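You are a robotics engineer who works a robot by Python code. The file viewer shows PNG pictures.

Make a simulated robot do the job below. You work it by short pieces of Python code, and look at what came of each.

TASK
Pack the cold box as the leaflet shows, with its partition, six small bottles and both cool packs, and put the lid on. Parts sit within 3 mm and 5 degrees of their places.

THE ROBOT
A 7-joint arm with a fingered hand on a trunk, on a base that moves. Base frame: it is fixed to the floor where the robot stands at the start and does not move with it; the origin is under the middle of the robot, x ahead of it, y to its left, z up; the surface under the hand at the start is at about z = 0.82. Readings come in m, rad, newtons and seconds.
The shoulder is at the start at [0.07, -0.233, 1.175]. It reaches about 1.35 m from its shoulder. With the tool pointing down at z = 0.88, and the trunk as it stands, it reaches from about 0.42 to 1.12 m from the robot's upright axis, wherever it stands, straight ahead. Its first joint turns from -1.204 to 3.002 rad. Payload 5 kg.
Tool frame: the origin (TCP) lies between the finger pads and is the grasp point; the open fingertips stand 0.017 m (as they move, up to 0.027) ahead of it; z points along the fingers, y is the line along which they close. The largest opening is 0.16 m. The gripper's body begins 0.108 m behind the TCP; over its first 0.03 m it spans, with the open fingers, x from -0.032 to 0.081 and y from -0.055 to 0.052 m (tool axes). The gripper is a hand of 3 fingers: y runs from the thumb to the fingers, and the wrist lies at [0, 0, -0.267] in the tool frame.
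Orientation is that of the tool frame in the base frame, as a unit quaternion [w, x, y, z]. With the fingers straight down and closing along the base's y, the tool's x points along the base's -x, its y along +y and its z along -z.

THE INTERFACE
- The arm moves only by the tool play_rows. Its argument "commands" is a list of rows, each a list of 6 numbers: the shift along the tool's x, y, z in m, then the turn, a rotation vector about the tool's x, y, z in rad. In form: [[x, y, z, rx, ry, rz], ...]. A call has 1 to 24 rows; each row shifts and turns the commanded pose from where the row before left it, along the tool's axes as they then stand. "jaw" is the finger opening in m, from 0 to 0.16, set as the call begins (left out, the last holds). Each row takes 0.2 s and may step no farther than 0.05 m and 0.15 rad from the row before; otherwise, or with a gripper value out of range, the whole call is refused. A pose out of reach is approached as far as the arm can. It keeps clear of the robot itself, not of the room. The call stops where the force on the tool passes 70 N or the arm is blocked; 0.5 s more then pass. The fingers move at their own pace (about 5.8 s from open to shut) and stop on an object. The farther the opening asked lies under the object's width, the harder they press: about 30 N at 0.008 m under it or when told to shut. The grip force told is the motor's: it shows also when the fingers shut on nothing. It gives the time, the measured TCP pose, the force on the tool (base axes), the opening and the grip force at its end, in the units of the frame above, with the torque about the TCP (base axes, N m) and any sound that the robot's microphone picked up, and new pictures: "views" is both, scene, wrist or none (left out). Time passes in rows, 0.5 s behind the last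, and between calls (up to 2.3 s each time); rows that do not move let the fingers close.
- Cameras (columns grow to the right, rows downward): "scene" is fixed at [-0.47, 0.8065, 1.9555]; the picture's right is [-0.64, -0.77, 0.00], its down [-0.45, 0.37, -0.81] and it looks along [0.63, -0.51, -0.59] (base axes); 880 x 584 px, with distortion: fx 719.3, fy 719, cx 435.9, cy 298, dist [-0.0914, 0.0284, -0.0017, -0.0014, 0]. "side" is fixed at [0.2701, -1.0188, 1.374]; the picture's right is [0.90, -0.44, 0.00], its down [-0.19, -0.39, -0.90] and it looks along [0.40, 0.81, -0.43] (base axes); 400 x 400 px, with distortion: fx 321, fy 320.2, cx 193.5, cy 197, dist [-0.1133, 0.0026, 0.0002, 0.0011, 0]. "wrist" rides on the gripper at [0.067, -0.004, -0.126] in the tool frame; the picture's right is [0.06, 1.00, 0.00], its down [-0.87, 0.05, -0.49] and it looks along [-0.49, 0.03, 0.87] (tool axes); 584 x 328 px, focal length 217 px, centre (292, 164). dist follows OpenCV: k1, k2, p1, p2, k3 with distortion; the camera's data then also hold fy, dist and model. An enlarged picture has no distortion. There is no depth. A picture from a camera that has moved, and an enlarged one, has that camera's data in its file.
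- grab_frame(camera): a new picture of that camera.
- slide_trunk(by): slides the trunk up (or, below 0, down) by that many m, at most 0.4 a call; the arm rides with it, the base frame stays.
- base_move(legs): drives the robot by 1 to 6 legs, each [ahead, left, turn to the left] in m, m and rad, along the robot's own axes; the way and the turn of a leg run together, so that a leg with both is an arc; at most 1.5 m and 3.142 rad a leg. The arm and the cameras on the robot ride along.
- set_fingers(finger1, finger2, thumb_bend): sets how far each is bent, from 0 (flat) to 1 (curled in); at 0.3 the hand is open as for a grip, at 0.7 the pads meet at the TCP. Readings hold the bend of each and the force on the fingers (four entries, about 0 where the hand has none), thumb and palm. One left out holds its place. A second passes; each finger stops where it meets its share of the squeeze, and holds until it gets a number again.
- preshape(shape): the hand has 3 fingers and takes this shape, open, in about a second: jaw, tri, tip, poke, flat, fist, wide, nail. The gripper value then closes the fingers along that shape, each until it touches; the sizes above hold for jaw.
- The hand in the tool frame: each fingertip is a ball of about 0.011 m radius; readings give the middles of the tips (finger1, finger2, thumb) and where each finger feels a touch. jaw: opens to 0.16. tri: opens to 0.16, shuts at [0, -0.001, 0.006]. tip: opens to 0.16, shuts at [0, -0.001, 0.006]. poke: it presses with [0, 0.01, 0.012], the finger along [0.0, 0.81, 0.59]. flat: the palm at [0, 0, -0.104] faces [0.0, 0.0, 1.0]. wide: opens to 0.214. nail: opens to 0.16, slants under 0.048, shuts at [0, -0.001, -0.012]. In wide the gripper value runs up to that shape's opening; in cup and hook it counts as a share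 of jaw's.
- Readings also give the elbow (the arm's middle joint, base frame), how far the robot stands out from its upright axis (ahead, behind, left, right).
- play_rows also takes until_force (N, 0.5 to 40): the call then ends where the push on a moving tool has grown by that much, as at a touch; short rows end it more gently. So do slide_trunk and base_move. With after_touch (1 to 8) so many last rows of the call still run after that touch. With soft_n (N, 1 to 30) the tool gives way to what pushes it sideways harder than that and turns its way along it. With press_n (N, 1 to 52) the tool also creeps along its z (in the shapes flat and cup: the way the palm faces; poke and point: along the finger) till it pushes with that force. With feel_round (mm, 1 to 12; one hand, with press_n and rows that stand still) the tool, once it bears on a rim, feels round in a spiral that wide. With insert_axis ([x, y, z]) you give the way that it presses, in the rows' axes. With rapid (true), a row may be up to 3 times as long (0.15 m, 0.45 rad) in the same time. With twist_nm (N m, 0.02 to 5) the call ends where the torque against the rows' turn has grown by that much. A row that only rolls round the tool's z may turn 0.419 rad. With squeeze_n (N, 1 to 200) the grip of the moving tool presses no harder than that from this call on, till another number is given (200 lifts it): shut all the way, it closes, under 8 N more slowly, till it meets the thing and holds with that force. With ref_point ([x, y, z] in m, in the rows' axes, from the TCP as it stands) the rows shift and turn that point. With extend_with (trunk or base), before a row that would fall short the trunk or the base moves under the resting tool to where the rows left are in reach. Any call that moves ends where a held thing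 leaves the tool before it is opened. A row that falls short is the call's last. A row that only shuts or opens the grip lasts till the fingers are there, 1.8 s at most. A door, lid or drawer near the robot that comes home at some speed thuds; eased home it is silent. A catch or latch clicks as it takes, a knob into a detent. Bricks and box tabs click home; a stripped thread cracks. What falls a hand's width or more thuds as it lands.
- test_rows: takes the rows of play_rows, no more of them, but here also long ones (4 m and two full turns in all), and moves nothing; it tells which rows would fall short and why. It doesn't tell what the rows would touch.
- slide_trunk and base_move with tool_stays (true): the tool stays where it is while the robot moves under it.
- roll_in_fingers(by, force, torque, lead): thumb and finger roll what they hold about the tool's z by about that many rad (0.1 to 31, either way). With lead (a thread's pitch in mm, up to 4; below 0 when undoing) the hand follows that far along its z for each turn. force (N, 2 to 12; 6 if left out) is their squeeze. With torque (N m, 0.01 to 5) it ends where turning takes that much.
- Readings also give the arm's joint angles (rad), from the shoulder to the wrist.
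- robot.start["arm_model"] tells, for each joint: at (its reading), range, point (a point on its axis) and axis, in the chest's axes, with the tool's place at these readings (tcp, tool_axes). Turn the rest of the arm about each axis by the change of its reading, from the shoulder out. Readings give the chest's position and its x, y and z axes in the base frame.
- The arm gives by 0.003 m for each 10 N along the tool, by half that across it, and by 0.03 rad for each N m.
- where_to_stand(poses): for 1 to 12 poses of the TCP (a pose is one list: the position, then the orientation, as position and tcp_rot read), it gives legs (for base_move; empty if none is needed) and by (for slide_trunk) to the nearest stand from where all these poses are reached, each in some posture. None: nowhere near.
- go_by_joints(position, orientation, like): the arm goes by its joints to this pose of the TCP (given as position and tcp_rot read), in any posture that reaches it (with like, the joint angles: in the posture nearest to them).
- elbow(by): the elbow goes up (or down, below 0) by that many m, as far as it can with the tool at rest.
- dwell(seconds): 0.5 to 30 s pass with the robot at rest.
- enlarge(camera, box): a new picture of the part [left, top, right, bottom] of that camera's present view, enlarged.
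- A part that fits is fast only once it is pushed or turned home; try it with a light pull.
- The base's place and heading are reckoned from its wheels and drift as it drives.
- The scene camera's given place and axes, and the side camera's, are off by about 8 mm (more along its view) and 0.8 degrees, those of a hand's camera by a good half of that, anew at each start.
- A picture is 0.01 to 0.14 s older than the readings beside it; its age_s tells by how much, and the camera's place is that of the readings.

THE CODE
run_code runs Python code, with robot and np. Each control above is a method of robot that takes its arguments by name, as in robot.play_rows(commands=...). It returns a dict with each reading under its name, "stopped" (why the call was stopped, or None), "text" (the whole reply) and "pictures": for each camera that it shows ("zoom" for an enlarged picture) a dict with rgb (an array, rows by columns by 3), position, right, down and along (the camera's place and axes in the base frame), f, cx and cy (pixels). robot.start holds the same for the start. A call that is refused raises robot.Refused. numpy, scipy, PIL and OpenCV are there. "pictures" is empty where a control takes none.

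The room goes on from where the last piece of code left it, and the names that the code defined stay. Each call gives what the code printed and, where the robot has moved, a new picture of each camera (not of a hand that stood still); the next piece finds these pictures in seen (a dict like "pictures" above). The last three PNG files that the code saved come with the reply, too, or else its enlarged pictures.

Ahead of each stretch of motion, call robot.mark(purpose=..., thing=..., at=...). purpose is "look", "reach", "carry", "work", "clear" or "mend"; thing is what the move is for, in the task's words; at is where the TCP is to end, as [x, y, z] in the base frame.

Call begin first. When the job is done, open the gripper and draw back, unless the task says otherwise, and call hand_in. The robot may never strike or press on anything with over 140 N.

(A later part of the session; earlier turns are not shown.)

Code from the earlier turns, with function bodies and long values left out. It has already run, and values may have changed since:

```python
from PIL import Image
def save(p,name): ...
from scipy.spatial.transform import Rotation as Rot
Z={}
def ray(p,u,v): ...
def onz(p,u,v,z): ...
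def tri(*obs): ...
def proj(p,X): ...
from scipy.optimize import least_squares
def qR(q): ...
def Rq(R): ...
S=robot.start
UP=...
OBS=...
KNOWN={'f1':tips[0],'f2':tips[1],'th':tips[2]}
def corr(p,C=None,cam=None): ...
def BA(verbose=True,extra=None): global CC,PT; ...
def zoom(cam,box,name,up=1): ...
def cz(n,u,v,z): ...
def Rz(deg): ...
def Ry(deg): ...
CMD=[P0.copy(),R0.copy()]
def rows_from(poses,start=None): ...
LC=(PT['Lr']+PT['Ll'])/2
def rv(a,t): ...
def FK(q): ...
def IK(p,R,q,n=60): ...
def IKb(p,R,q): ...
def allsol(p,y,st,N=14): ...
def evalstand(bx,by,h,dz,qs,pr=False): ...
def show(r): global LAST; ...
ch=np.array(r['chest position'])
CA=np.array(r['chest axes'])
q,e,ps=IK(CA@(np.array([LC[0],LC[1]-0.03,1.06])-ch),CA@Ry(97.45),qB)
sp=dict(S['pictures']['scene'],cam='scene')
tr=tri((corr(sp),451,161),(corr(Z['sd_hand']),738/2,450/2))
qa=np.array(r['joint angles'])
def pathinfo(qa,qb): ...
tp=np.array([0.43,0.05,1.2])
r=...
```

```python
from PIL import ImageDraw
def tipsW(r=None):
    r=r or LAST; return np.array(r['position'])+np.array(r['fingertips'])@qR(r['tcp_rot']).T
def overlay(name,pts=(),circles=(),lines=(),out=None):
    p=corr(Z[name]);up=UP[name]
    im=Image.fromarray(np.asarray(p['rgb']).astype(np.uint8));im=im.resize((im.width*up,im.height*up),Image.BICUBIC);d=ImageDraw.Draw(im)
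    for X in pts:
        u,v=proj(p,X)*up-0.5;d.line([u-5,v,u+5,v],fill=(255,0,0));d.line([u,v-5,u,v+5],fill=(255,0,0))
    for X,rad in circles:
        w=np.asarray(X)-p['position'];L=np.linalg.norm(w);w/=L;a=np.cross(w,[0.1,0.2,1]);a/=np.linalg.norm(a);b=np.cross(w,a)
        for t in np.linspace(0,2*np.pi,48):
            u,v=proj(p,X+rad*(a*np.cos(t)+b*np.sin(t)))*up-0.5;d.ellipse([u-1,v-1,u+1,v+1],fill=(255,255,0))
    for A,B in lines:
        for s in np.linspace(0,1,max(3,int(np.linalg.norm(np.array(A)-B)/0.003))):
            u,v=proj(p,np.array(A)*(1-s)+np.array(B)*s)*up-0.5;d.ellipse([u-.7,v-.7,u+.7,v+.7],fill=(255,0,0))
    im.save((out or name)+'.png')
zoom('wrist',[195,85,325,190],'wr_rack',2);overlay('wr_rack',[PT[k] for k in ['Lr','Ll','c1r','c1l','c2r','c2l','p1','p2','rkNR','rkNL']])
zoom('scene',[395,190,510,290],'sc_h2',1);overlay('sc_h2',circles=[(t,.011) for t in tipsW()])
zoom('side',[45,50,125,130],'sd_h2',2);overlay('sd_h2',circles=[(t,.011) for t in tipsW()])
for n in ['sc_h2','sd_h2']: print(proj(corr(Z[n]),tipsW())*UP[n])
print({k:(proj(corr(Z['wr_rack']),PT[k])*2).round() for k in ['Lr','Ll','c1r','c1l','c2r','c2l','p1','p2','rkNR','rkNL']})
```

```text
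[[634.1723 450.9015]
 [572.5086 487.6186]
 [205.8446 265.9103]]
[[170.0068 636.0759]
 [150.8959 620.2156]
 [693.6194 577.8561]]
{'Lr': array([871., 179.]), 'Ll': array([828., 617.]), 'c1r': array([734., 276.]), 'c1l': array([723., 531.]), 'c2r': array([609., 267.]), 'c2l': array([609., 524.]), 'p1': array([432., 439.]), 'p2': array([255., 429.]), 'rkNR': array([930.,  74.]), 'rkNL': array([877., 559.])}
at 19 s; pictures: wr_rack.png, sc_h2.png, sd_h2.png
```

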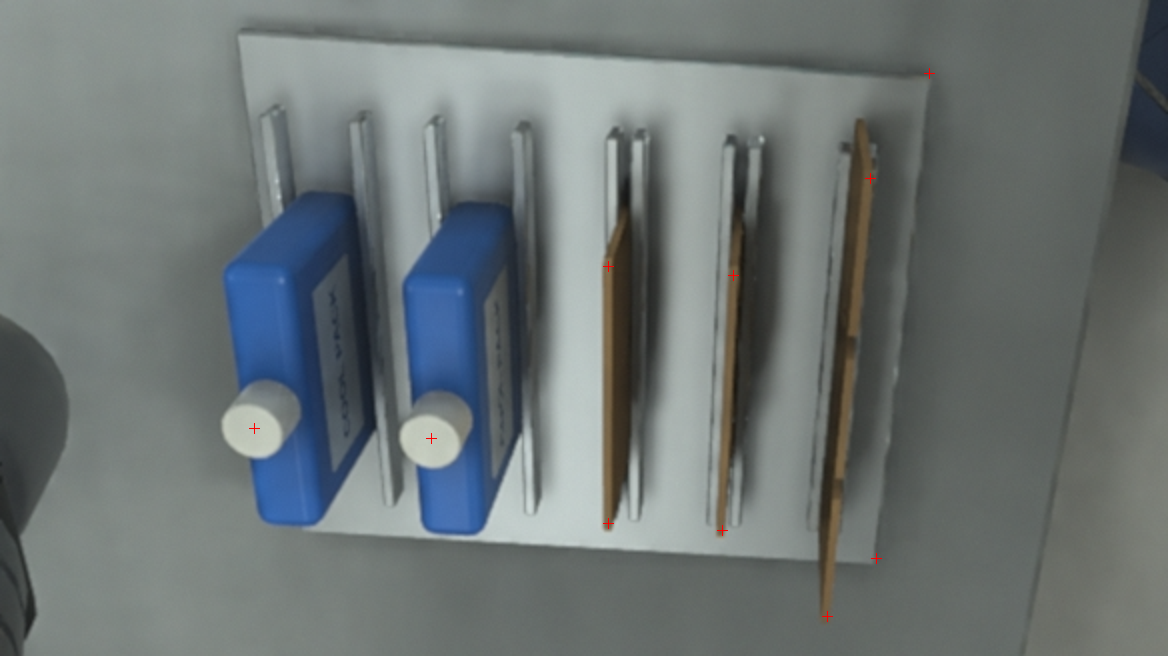

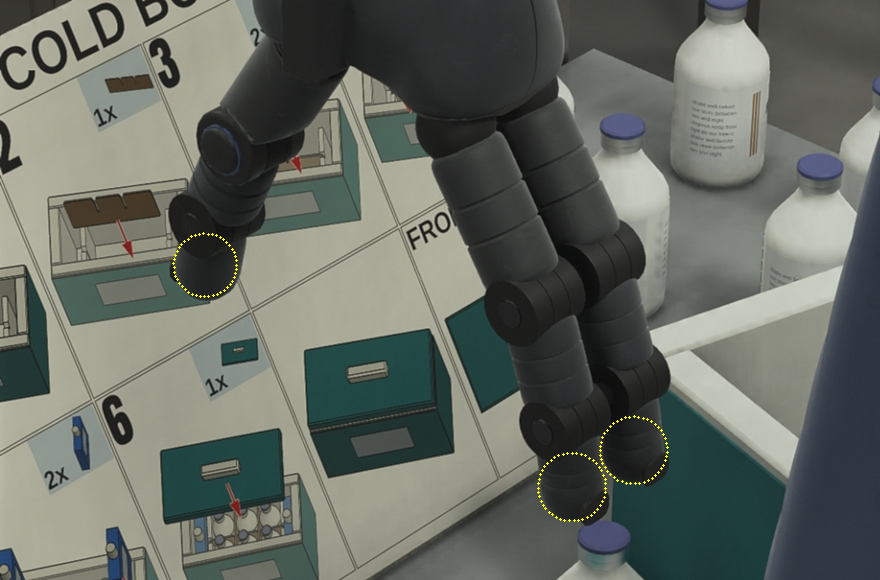

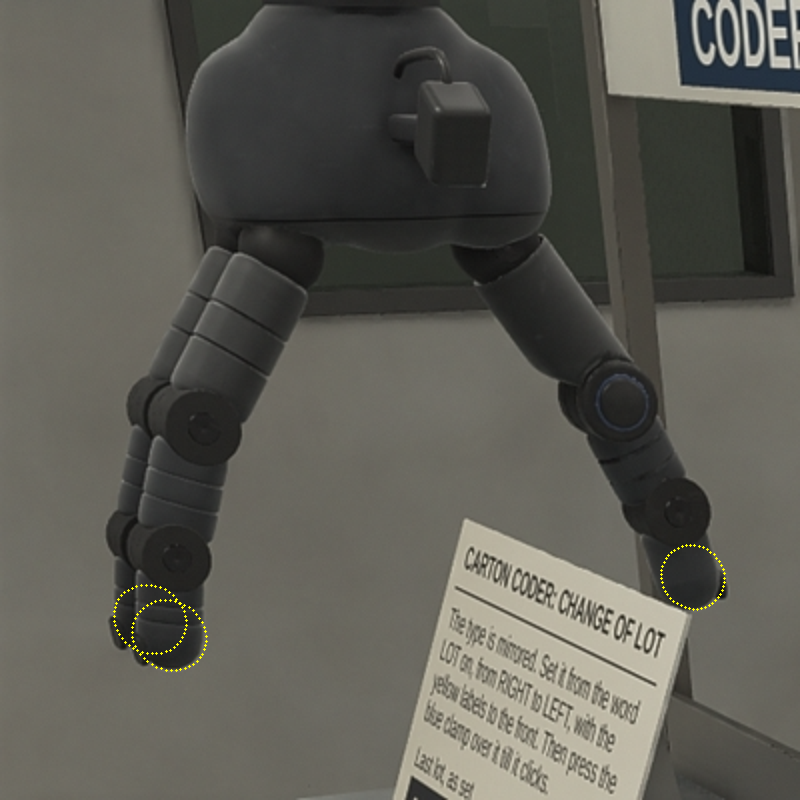

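```python
OBS['p1'].append(('wr_rack',432,438));OBS['p2'].append(('wr_rack',254,427));OBS['rkNR'].append(('wr_rack',929,77));OBS['rkNL'].append(('wr_rack',876,561))
OBS['Ll'].append(('wr_rack',826,618));OBS['c1l'].append(('wr_rack',722,533));OBS['c2l'].append(('wr_rack',608,526))
tw=tipsW()
OBS['f1b']=[('sc_h2',633,451),('sd_h2',169,637)];OBS['f2b']=[('sc_h2',572,488)];OBS['thb']=[('sc_h2',207,266),('sd_h2',691,577)]
KNOWN.update(f1b=tw[0],f2b=tw[1],thb=tw[2])
BA(False)
for k in ['Lr','Ll','gLn_i','gLf_o']: print(k,PT[k])
from scipy.spatial.transform import Slerp
def path(wps,n=None,blend=0.04,vmax=0.046,wmax=0.14,start=None):
    """wps: list of (pos,R). polyline with rounded corners, eased speed"""
    st=start or CMD
    P=[np.array(st[0],float)]+[np.array(w[0],float) for w in wps];Rs=[st[1]]+[w[1] for w in wps]
    sl=Slerp(np.arange(len(P)),Rot.from_matrix(Rs));P4=[np.r_[p,i] for i,p in enumerate(P)]
    pts=[P4[0]]
    def seg(b):
        a=pts[-1]
        for s in np.linspace(0,1,60)[1:]: pts.append(a+(b-a)*s)
    bl=blend if np.ndim(blend) else [blend]*len(P)
    for i in range(1,len(P)-1):
        l1=np.linalg.norm(P[i]-P[i-1])+1e-9;l2=np.linalg.norm(P[i+1]-P[i])+1e-9
        a=P4[i]+(P4[i-1]-P4[i])*min(bl[i-1]/l1,0.5);b=P4[i]+(P4[i+1]-P4[i])*min(bl[i-1]/l2,0.5)
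        seg(a)
        for s in np.linspace(0,1,30)[1:]: pts.append((1-s)**2*a+2*s*(1-s)*P4[i]+s*s*b)
    seg(P4[-1]);pts=np.array(pts);pts[:,3]=np.clip(pts[:,3],0,len(P)-1)
    RR=sl(pts[:,3]);dw=(RR[:-1].inv()*RR[1:]).magnitude();dl=np.linalg.norm(np.diff(pts[:,:3],axis=0),axis=1)
    c=np.r_[0,np.cumsum(np.maximum(dl/vmax,dw/wmax)+1e-12)]
    def prof(n): return np.array([min(1,(i+0.7)/2.7,(n-i-0.4)/3.2) for i in range(n)])
    m=max(n or 2,2)
    while prof(m).sum()<c[-1]: m+=1
    s=np.cumsum(prof(m));s=s/s[-1]*c[-1]
    X=np.stack([np.interp(s,c,pts[:,j]) for j in range(4)],1)
    return [(x[:3],sl(x[3]).as_matrix()) for x in X]
def play(poses,quiet=False,**kw):
    for i in range(0,len(poses),24):
        part=poses[i:i+24]
        r=robot.play_rows(commands=rows_from(part),**kw)
        if r['stopped'] or 'press_n' in kw or 'soft_n' in kw:
            CMD[:]=[np.array(r['position']),qR(r['tcp_rot'])];break
        CMD[:]=[np.array(part[-1][0]),part[-1][1]]
    show(r);return r
def go(wps,n=None,blend=0.04,vmax=0.046,**kw): return play(path(wps,n,blend,vmax),**kw)
def hold(n=1,**kw): return play([(CMD[0],CMD[1])]*n,**kw)
def V(xy,z): return np.array([xy[0],xy[1],z],float)
def mark(purpose,thing,at): robot.mark(purpose=purpose,thing=thing,at=[round(float(a),4) for a in at])
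LC=(PT['Lr']+PT['Ll'])/2;YR=float(np.degrees(np.arctan2(*(PT['Ll']-PT['Lr'])[[1,0]])));print(LC,YR)
r=go([(V(LC,1.0),Ry(YR)),(V(LC,0.93),Ry(YR))],n=22,blend=0.06,jaw=0.022)
```

```text
[[-0.0069 -0.0017 -0.0072 -0.0124 -0.0002  0.0006]
 [ 0.0064 -0.0035  0.0016 -0.0011  0.0079 -0.0074]
 [-0.0005 -0.0036  0.0003 -0.0038 -0.0002 -0.006 ]] 15.552521021407282
Lr [0.3946 0.1022 0.8971]
Ll [0.3726 0.2721 0.8967]
gLn_i [ 0.5728 -0.3249  0.9102]
gLf_o [ 0.585  -0.3166  0.9103]
[0.3836 0.1871 0.8969] 97.3620384214974
t 23.7 stop None pos [0.3827, 0.1878, 0.93] yaw/tilt [97.46 -0.08  0.09] F [-0.5, 0.0, -0.3] T [0.01, -0.03, 0.01] w 0.0214 g 0.2
   q [1.649, -0.185, -2.086, 2.1, -1.07, -0.192, 0.517] tips [[0.0151, 0.0215, 0.0058], [-0.015, 0.0219, 0.0064], [-0.0001, -0.0229, 0.0049]] ff [0.0, 0.1, 0.0, 0.0, 0.1, 0.0] err mm [-0.9  0.7  0. ]
    joints allow a turn about the tool's z of [2.443, -3.316]
at 24 s; pictures: scene, wrist, side
```

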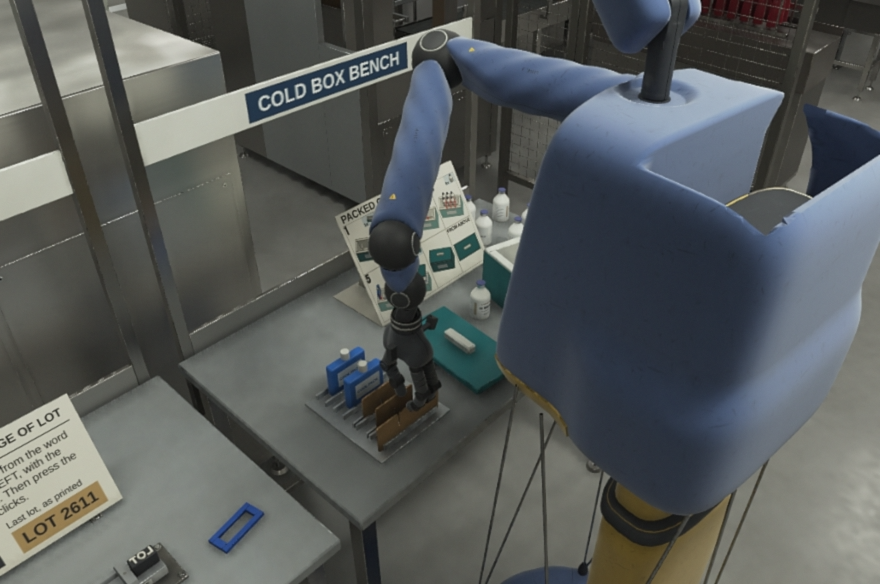

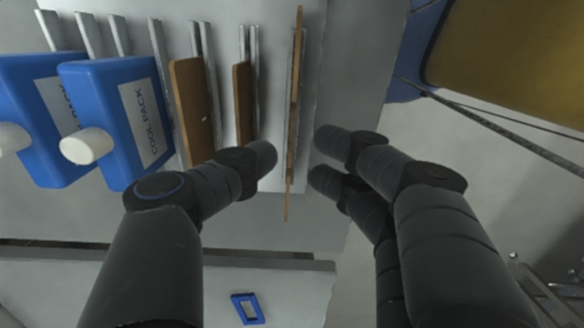

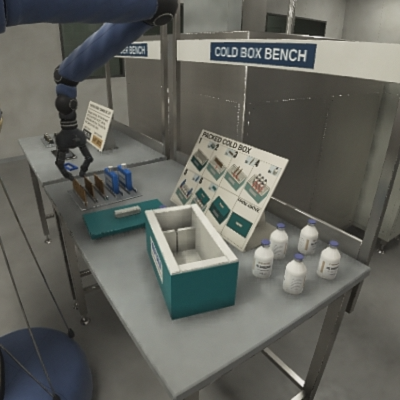

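```python
def TP(v,r=None):
    r=r or LAST; return np.array(r['position'])+qR(r['tcp_rot'])@np.array(v,float)
def pixraw(cam,X):
    p=corr(dict(seen[cam] if cam=='wrist' else S['pictures'][cam],cam=cam))
    d=np.asarray(X)-p['position'];x=d@p['right']/(d@p['along']);y=d@p['down']/(d@p['along'])
    if 'dist' in p: r2=x*x+y*y;k=1+p['dist'][0]*r2+p['dist'][1]*r2*r2;x*=k;y*=k
    return p['cx']+p['f']*x,p['cy']+p['f']*y,p['f']/(d@p['along'])
def zat(cam,X,half,name,up=2):
    if cam=='wrist': seen['wrist']=robot.grab_frame(camera='wrist')['pictures']['wrist']
    u,v,s=pixraw(cam,X);h=half*s
    W,H={'wrist':(584,328),'scene':(880,584),'side':(400,400)}[cam]
    return zoom(cam,[max(0,u-h),max(0,v-h),min(W,u+h),min(H,v+h)],name,up)
zat('side',TP([0,0,-0.01]),0.12,'sd_h3',3)
overlay('sd_h3',pts=[TP([0,y,z]) for y in (-.06,-.04,-.02,0) for z in (0,-.02,-.04,-.06,-.08)]+[TP([0.015,y,z]) for y in (.06,.04,.02) for z in (0,-.02,-.04,-.06,-.08)])
zoom('wrist',[180,0,400,230],'wr_h3',2);overlay('wr_h3',[PT[k] for k in ['Lr','Ll','c1r','c2r','p1']],circles=[(t,.011) for t in tipsW()])
zat('scene',TP([0,0,0]),0.1,'sc_h3',1)
```

```text
at 24 s; pictures: sd_h3.png, wr_h3.png, sc_h3.png
```

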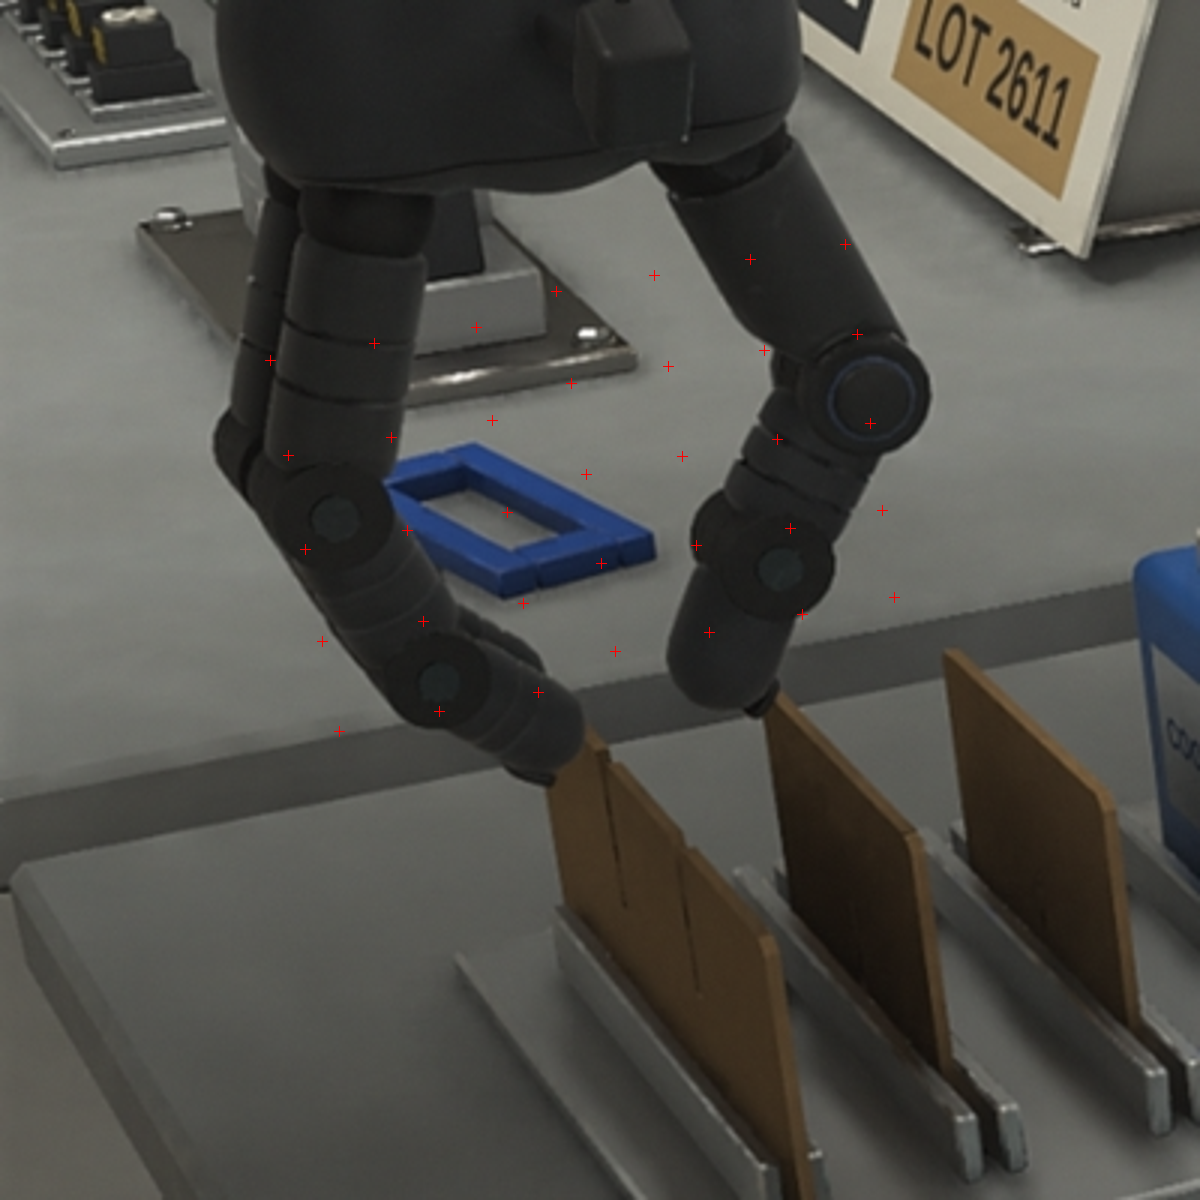

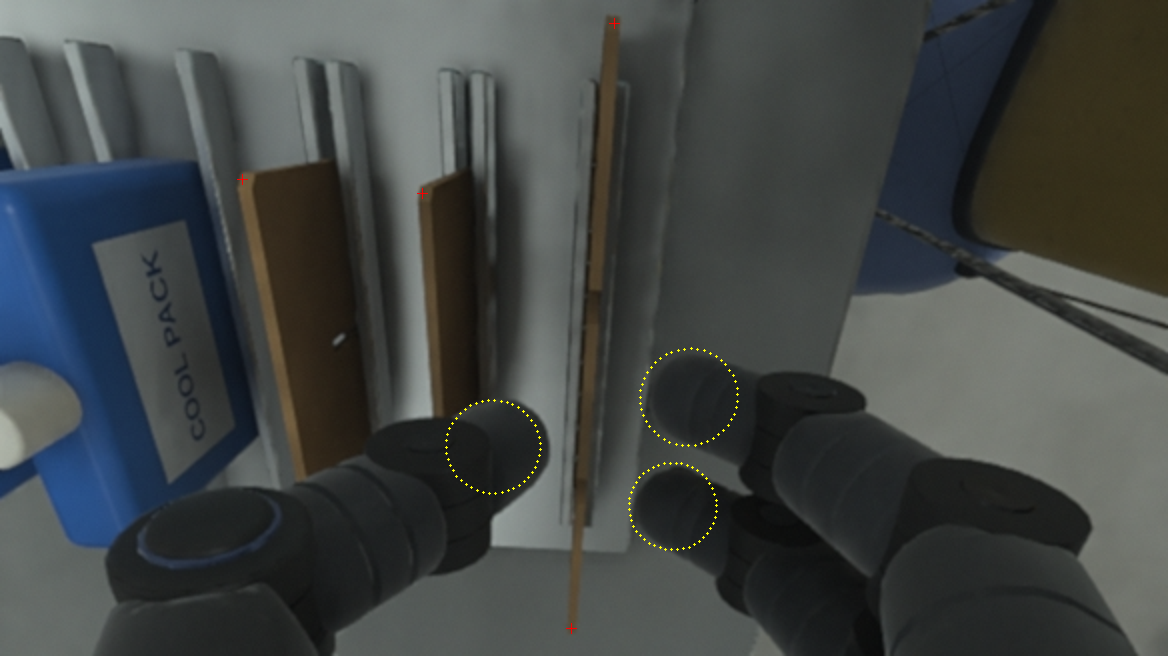

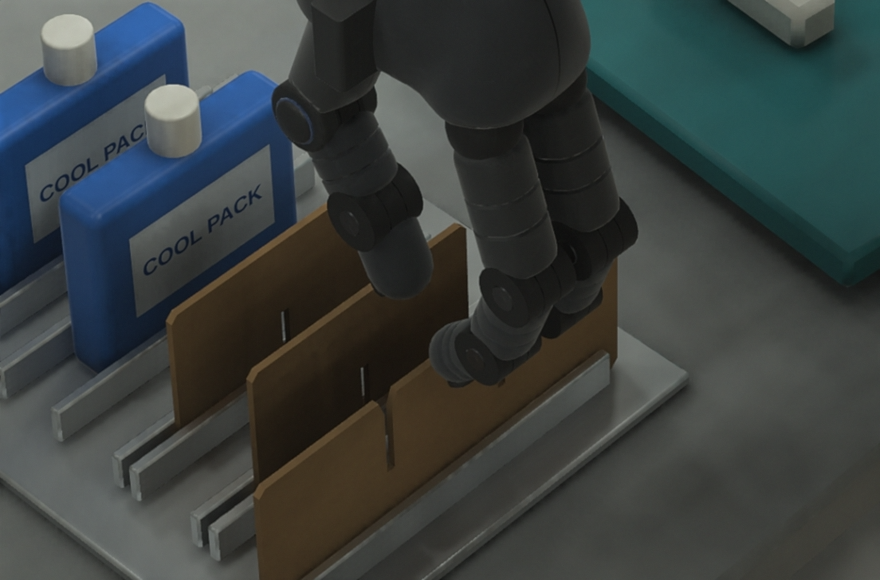

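```python
def sync(rot=False):
    CMD[0]=np.array(LAST['position'])
    if rot: CMD[1]=qR(LAST['tcp_rot'])
sync()
r=go([(V(LC,0.8955),Ry(YR))],n=5)
r=hold(1,jaw=0.0,squeeze_n=18)
r=hold(2)
zat('side',TP([0,0,0.0]),0.12,'sd_h3',2)
zoom('wrist',[180,0,400,230],'wr_h3',2)
```

```text
t 25.1 stop None pos [0.3838, 0.1868, 0.8958] yaw/tilt [97.29  0.1   0.24] F [0.6, -0.2, 0.2] T [-0.07, 0.0, 0.03] w 0.0214 g 0.0
   q [1.6, -0.19, -2.129, 2.059, -1.051, -0.232, 0.482] tips [[0.0151, 0.0215, 0.0058], [-0.015, 0.0219, 0.0064], [-0.0001, -0.0229, 0.0049]] ff [0.0, 0.0, 0.0, 0.0, 0.0, 0.0] err mm [ 0.2 -0.3  0.3]
    joints allow a turn about the tool's z of [2.618, -2.793]
t 26.4 stop None pos [0.3838, 0.1869, 0.8958] yaw/tilt [97.29  0.1   0.24] F [0.0, 0.8, 0.5] T [0.03, 0.0, -0.02] w 0.0007 g 18.3
   q [1.6, -0.19, -2.129, 2.059, -1.052, -0.232, 0.482] tips [[0.0152, 0.0104, 0.0058], [-0.0146, 0.0099, 0.0059], [0.0002, -0.0097, 0.004]] ff [5.8, 5.8, 0.0, 0.1, 11.4, 0.0] err mm [ 0.2 -0.2  0.3]
    mean force [-0.22, 0.19, 0.21]
    touch [[0.0152, 0.0024, 0.0046], [-0.0145, 0.002, 0.0046], [0.0002, -0.0009, 0.0048]]
    joints allow a turn about the tool's z of [2.618, -2.793]
t 26.9 stop None pos [0.3838, 0.1869, 0.8958] yaw/tilt [97.29  0.1   0.24] F [-1.0, -0.3, 1.0] T [-0.05, 0.03, 0.01] w 0.0011 g 17.7
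   q [1.6, -0.19, -2.129, 2.059, -1.052, -0.232, 0.482] tips [[0.0152, 0.0104, 0.0058], [-0.0146, 0.0099, 0.0059], [0.0002, -0.0097, 0.004]] ff [7.8, 7.8, 0.1, 0.0, 15.6, 0.0] err mm [ 0.2 -0.2  0.3]
    mean force [-0.36, 0.3, -0.02]
    touch [[0.0147, 0.0017, 0.0052], [-0.0155, 0.0024, 0.0049], [0.0006, -0.0012, 0.0043]]
    joints allow a turn about the tool's z of [2.618, -2.793]
at 27 s; pictures: scene, wrist, side, sd_h3.png, wr_h3.png
```

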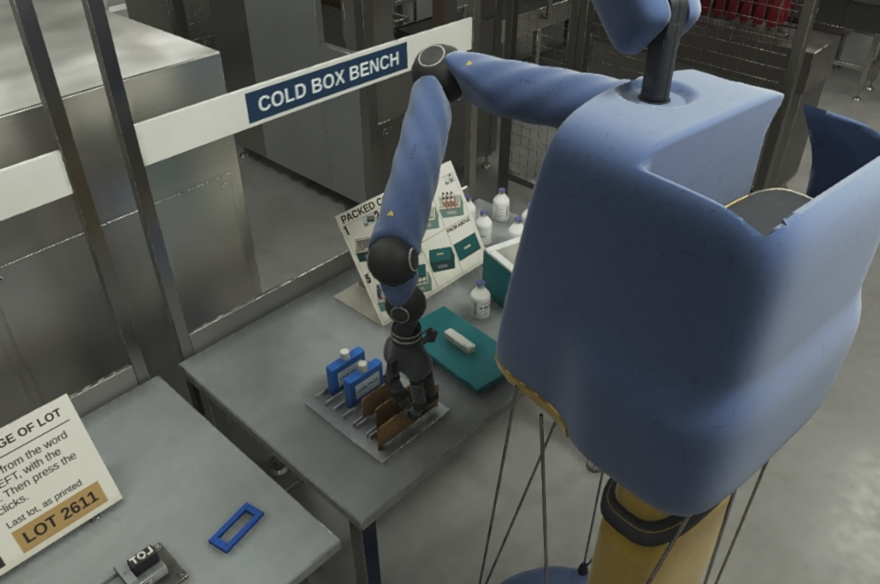

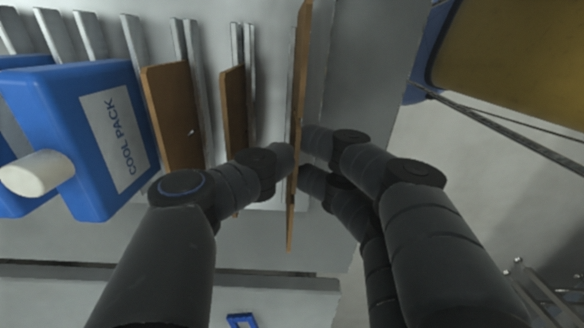

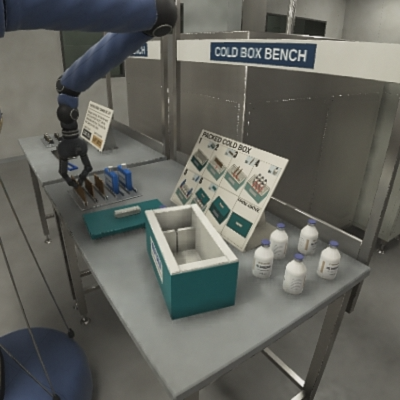

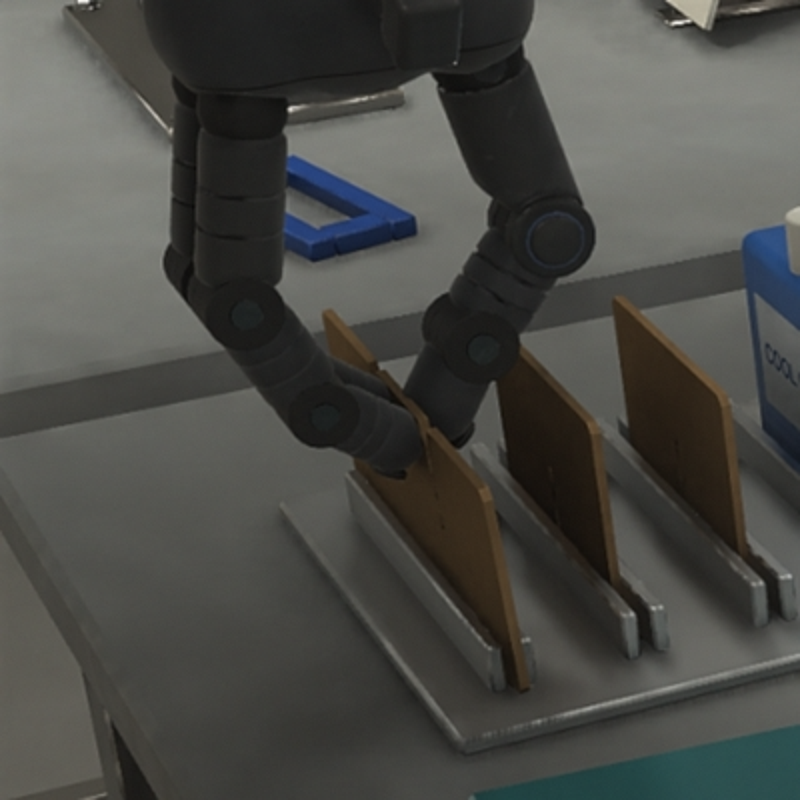

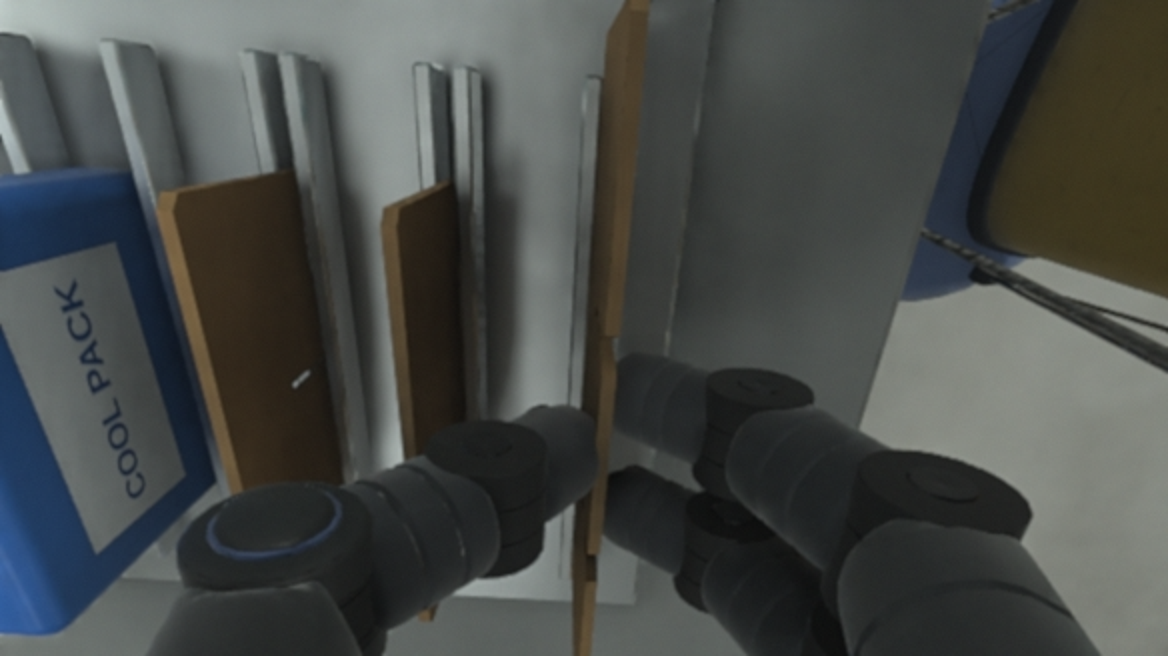

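```python
BC=np.array([0.5664,-0.4072]);YB=81.76
mark('carry','long partition strip',V(BC,0.938))
r=go([(V(LC,0.95),Ry(YR)),(V(LC+[0.01,-0.03,0],1.02),Ry(YR-1))],n=8,blend=0.03)
zat('side',TP([0,0,0.02]),0.12,'sd_h3',3)
zoom('wrist',[180,0,400,260],'wr_h3',2)
zat('scene',TP([0,0,0.03]),0.1,'sc_h3',2)
def strip_lines(c,R,L,H=0.07,T=0.004):
    out=[]
    for y in (-T/2,T/2):
        cs=[c+R@np.array(v) for v in [(-L/2,y,0),(L/2,y,0),(L/2,y,H),(-L/2,y,H)]]
        out+=[(cs[i],cs[(i+1)%4]) for i in range(4)]
    return out
ln=strip_lines(TP([0,0.0003,-0.0011]),qR(LAST['tcp_rot']),0.1775)
for n in ['sd_h3','wr_h3','sc_h3']: overlay(n,lines=ln)
```

```text
t 28.8 stop None pos [0.3955, 0.1572, 1.0214] yaw/tilt [96.49  0.02  0.32] F [0.3, 0.8, 0.1] T [0.0, 0.01, 0.06] w 0.0011 g 18.0
   q [1.773, -0.089, -1.97, 2.222, -1.115, -0.087, 0.567] tips [[0.0152, 0.0104, 0.0058], [-0.0146, 0.0099, 0.0059], [0.0002, -0.0097, 0.004]] ff [7.8, 7.8, 0.1, 0.1, 15.5, 0.1] err mm [1.9 0.1 1.4]
    touch [[0.0147, 0.0021, 0.0048], [-0.0153, 0.0022, 0.0043], [-0.0006, -0.0007, 0.0049]]
    joints allow a turn about the tool's z of [2.443, -3.665]
at 29 s; pictures: scene, wrist, side, sd_h3.png, wr_h3.png, sc_h3.png
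```

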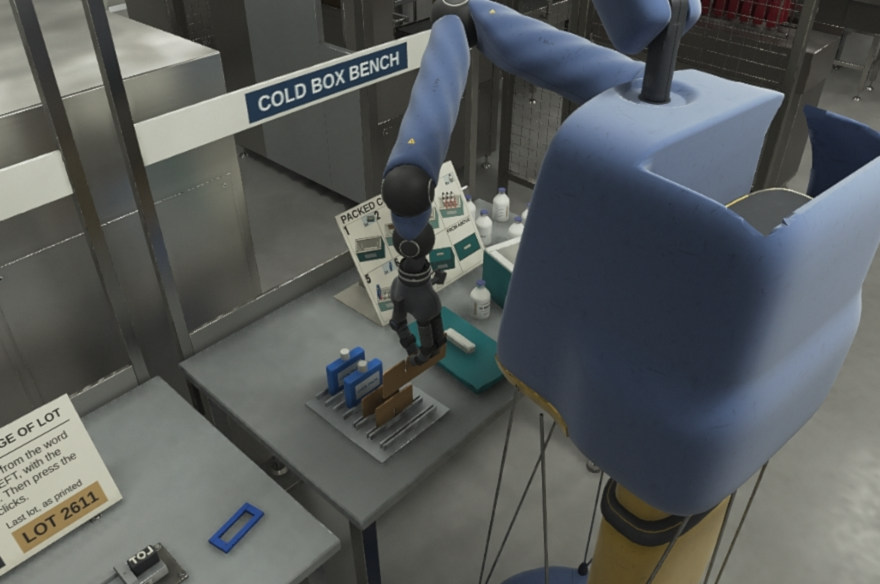

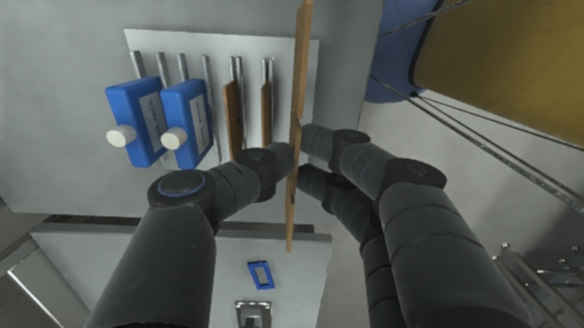

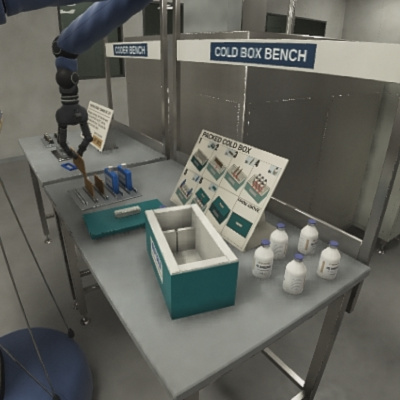

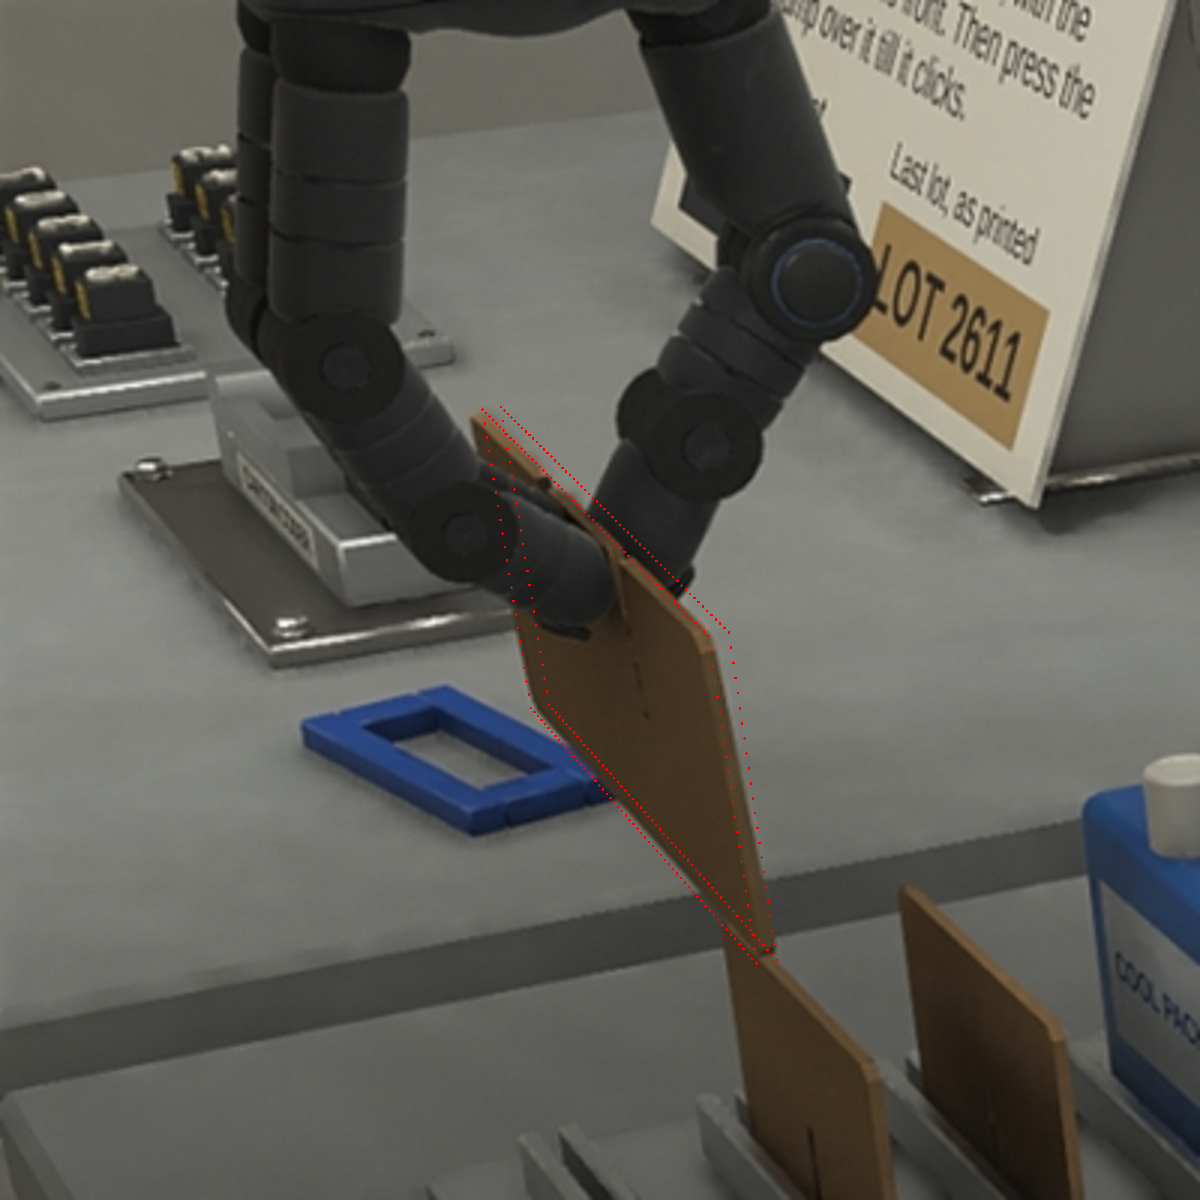

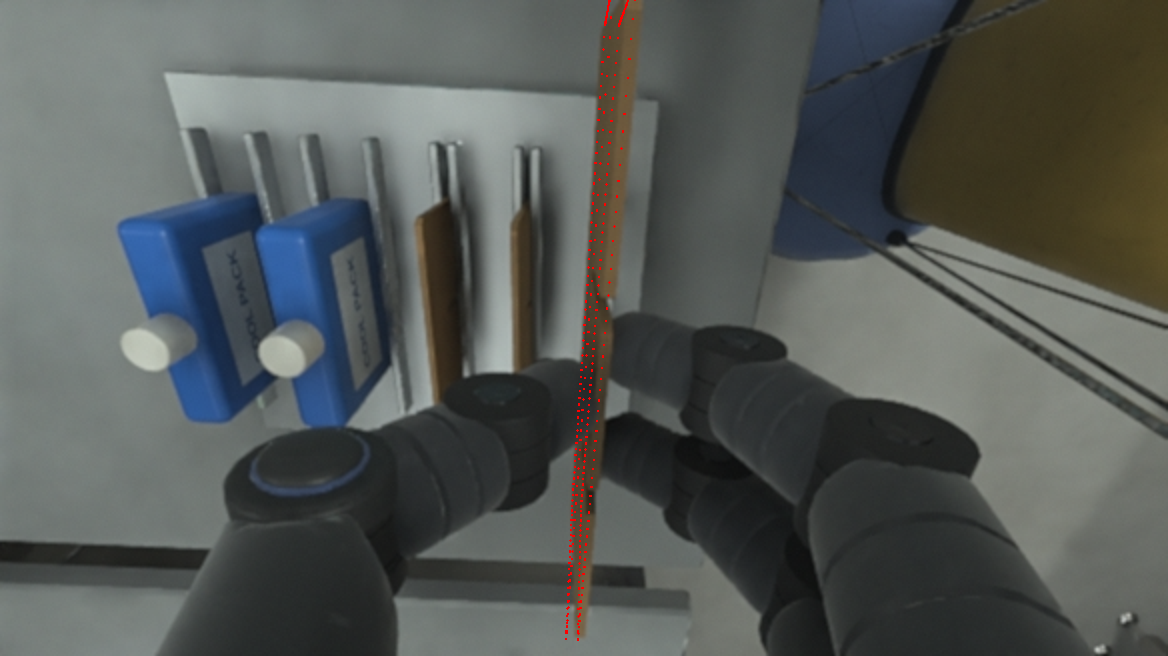

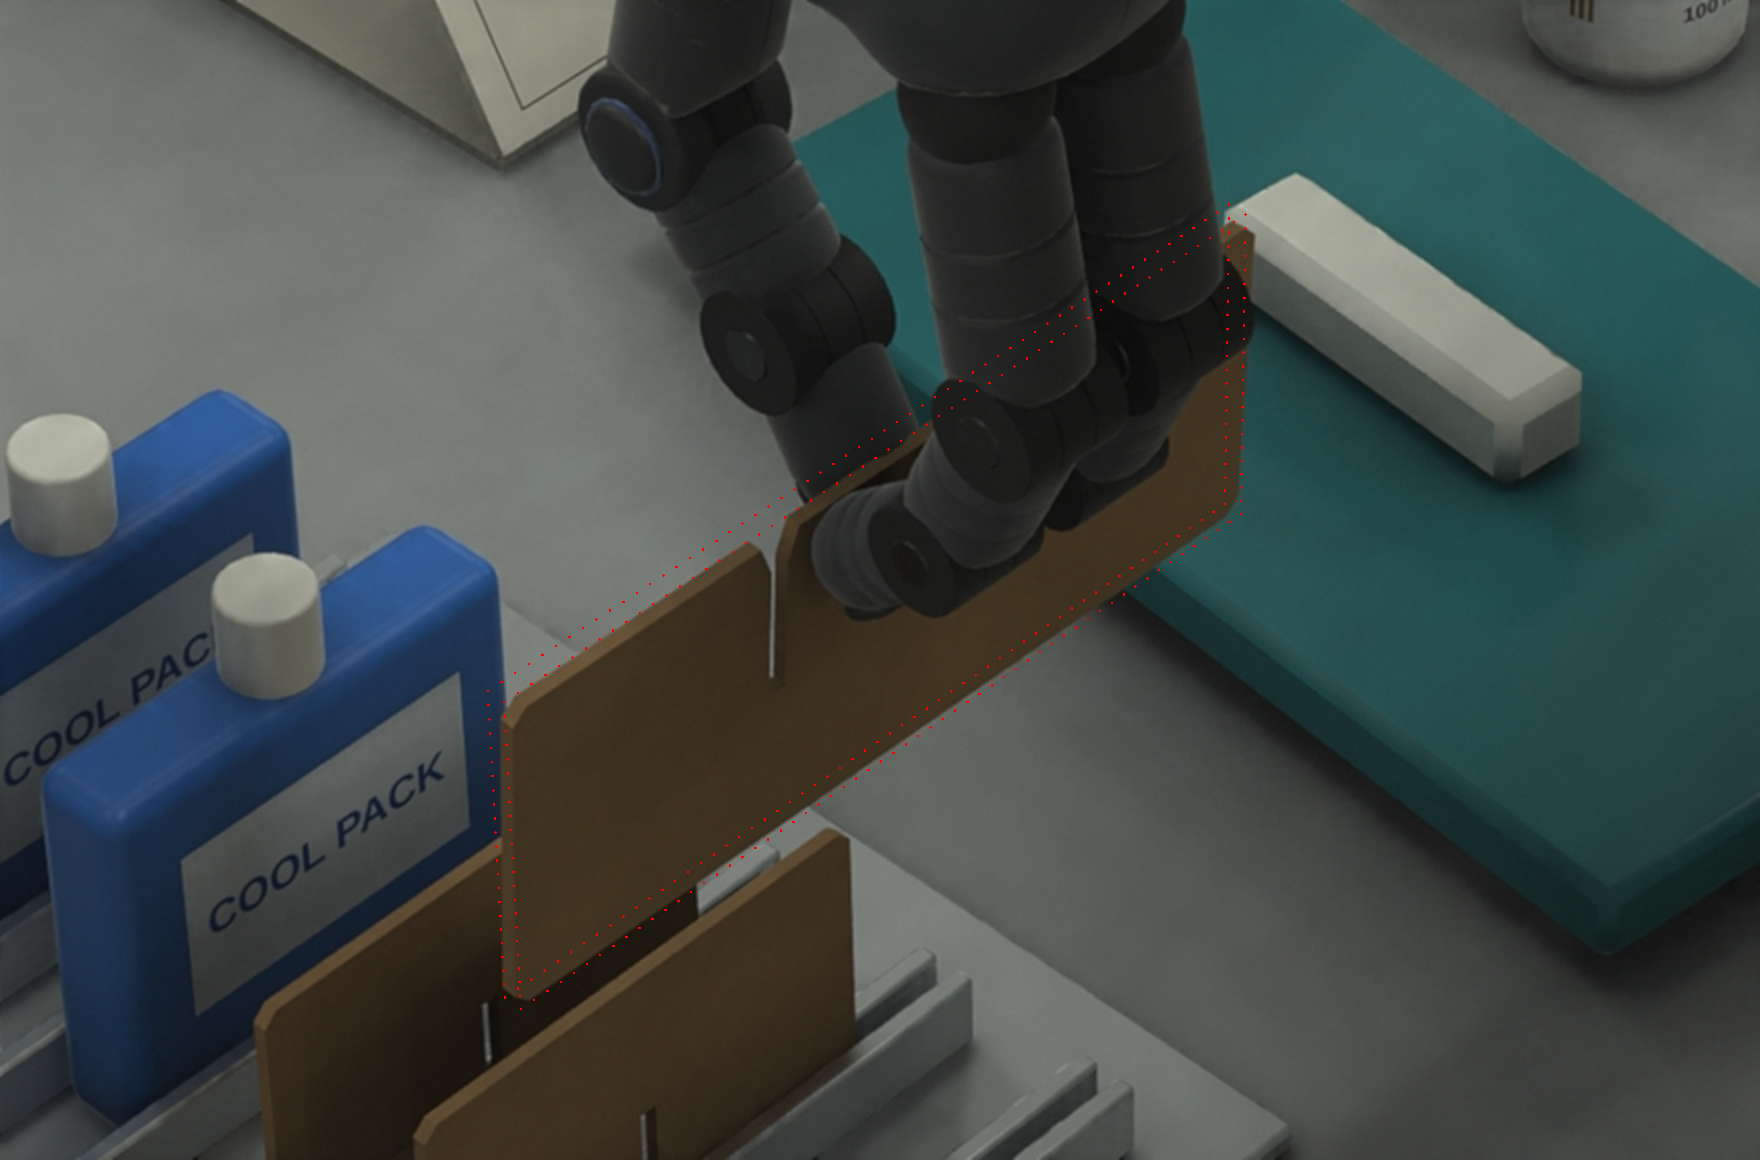

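```python
def ontool(n,u,v,axis,val,r=None):
    r=r or LAST;o,d=ray(corr(Z[n]),u/UP[n],v/UP[n]);R=qR(r['tcp_rot']);o=R.T@(o-r['position']);d=R.T@d
    return o+d*(val-o[axis])/d[axis]
for nm,u,v,x in [('DIP',464,535,.028),('PIP',346,369,.029),('IP',706,449,.0135),('MCP',818,282,.016),('fout',340,465,.015),('tout',790,398,0),('top',707,652,.0888),('bot',766,945,.0888)]: print(nm,ontool('sd_h3',u,v,0,x))
def Rx(deg): return Rot.from_euler('x',deg,degrees=True).as_matrix()
# strip frame in the tool: origin top middle
Rs=Rx(1.7);cs=np.array([0,0.0016,-0.0011]);print(Rs[:,2])
def toolfor(c,Rw,cs,Rs):
    R=Rw@Rs.T;return np.array(c)-R@cs,R
w2=toolfor(V(BC,1.055),Ry(YB),cs,Rs);w3=toolfor(V(BC,0.988),Ry(YB),cs,Rs)
r=go([(V([0.50,-0.1],1.06),Ry(89)),w2,w3],n=21,blend=[0.15,0.025])
zat('side',V(BC,0.93),0.11,'sd_h3',3)
zoom('wrist',[180,0,400,230],'wr_h3',2)
def BX(a,b,z): # a across (base +x-ish), b along (base +y-ish)
    return V(BC+(Rz(YB-90)@np.array([a,b,0]))[:2],z)
gp=[BX(a,b,0.9102) for a in (-.0054,.0054) for b in (-.0923,-.0823,.0823,.0923)]
for n in ['sd_h3','wr_h3']: overlay(n,pts=gp)
```

```text
DIP [ 0.028   0.0331 -0.0101]
PIP [ 0.029   0.0502 -0.0475]
IP [ 0.0135 -0.0201 -0.0159]
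MCP [ 0.016  -0.047  -0.0483]
fout [ 0.015   0.052  -0.0243]
tout [ 0.     -0.0421 -0.02  ]
top [0.0888 0.0032 0.0019]
bot [0.0888 0.     0.0651]
[ 0.     -0.0297  0.9996]
t 33.6 stop None pos [0.5676, -0.4103, 0.9861] yaw/tilt [81.56  1.84  0.38] F [0.3, 0.1, -0.5] T [0.0, -0.03, -0.03] w 0.0011 g 17.8
   q [1.819, 1.107, -2.196, 2.136, -1.185, -0.094, -0.45] tips [[0.0152, 0.0104, 0.0058], [-0.0146, 0.0099, 0.0059], [0.0002, -0.0097, 0.004]] ff [7.8, 7.7, 0.0, 0.0, 15.5, 0.0] err mm [-0.4 -2.9 -0.8]
    touch [[0.0148, 0.0021, 0.0054], [-0.0157, 0.0023, 0.0055], [0.0002, -0.0018, 0.0043]]
    joints allow a turn about the tool's z of [3.491, -2.443]
at 34 s; pictures: scene, wrist, side, sd_h3.png, wr_h3.png
```

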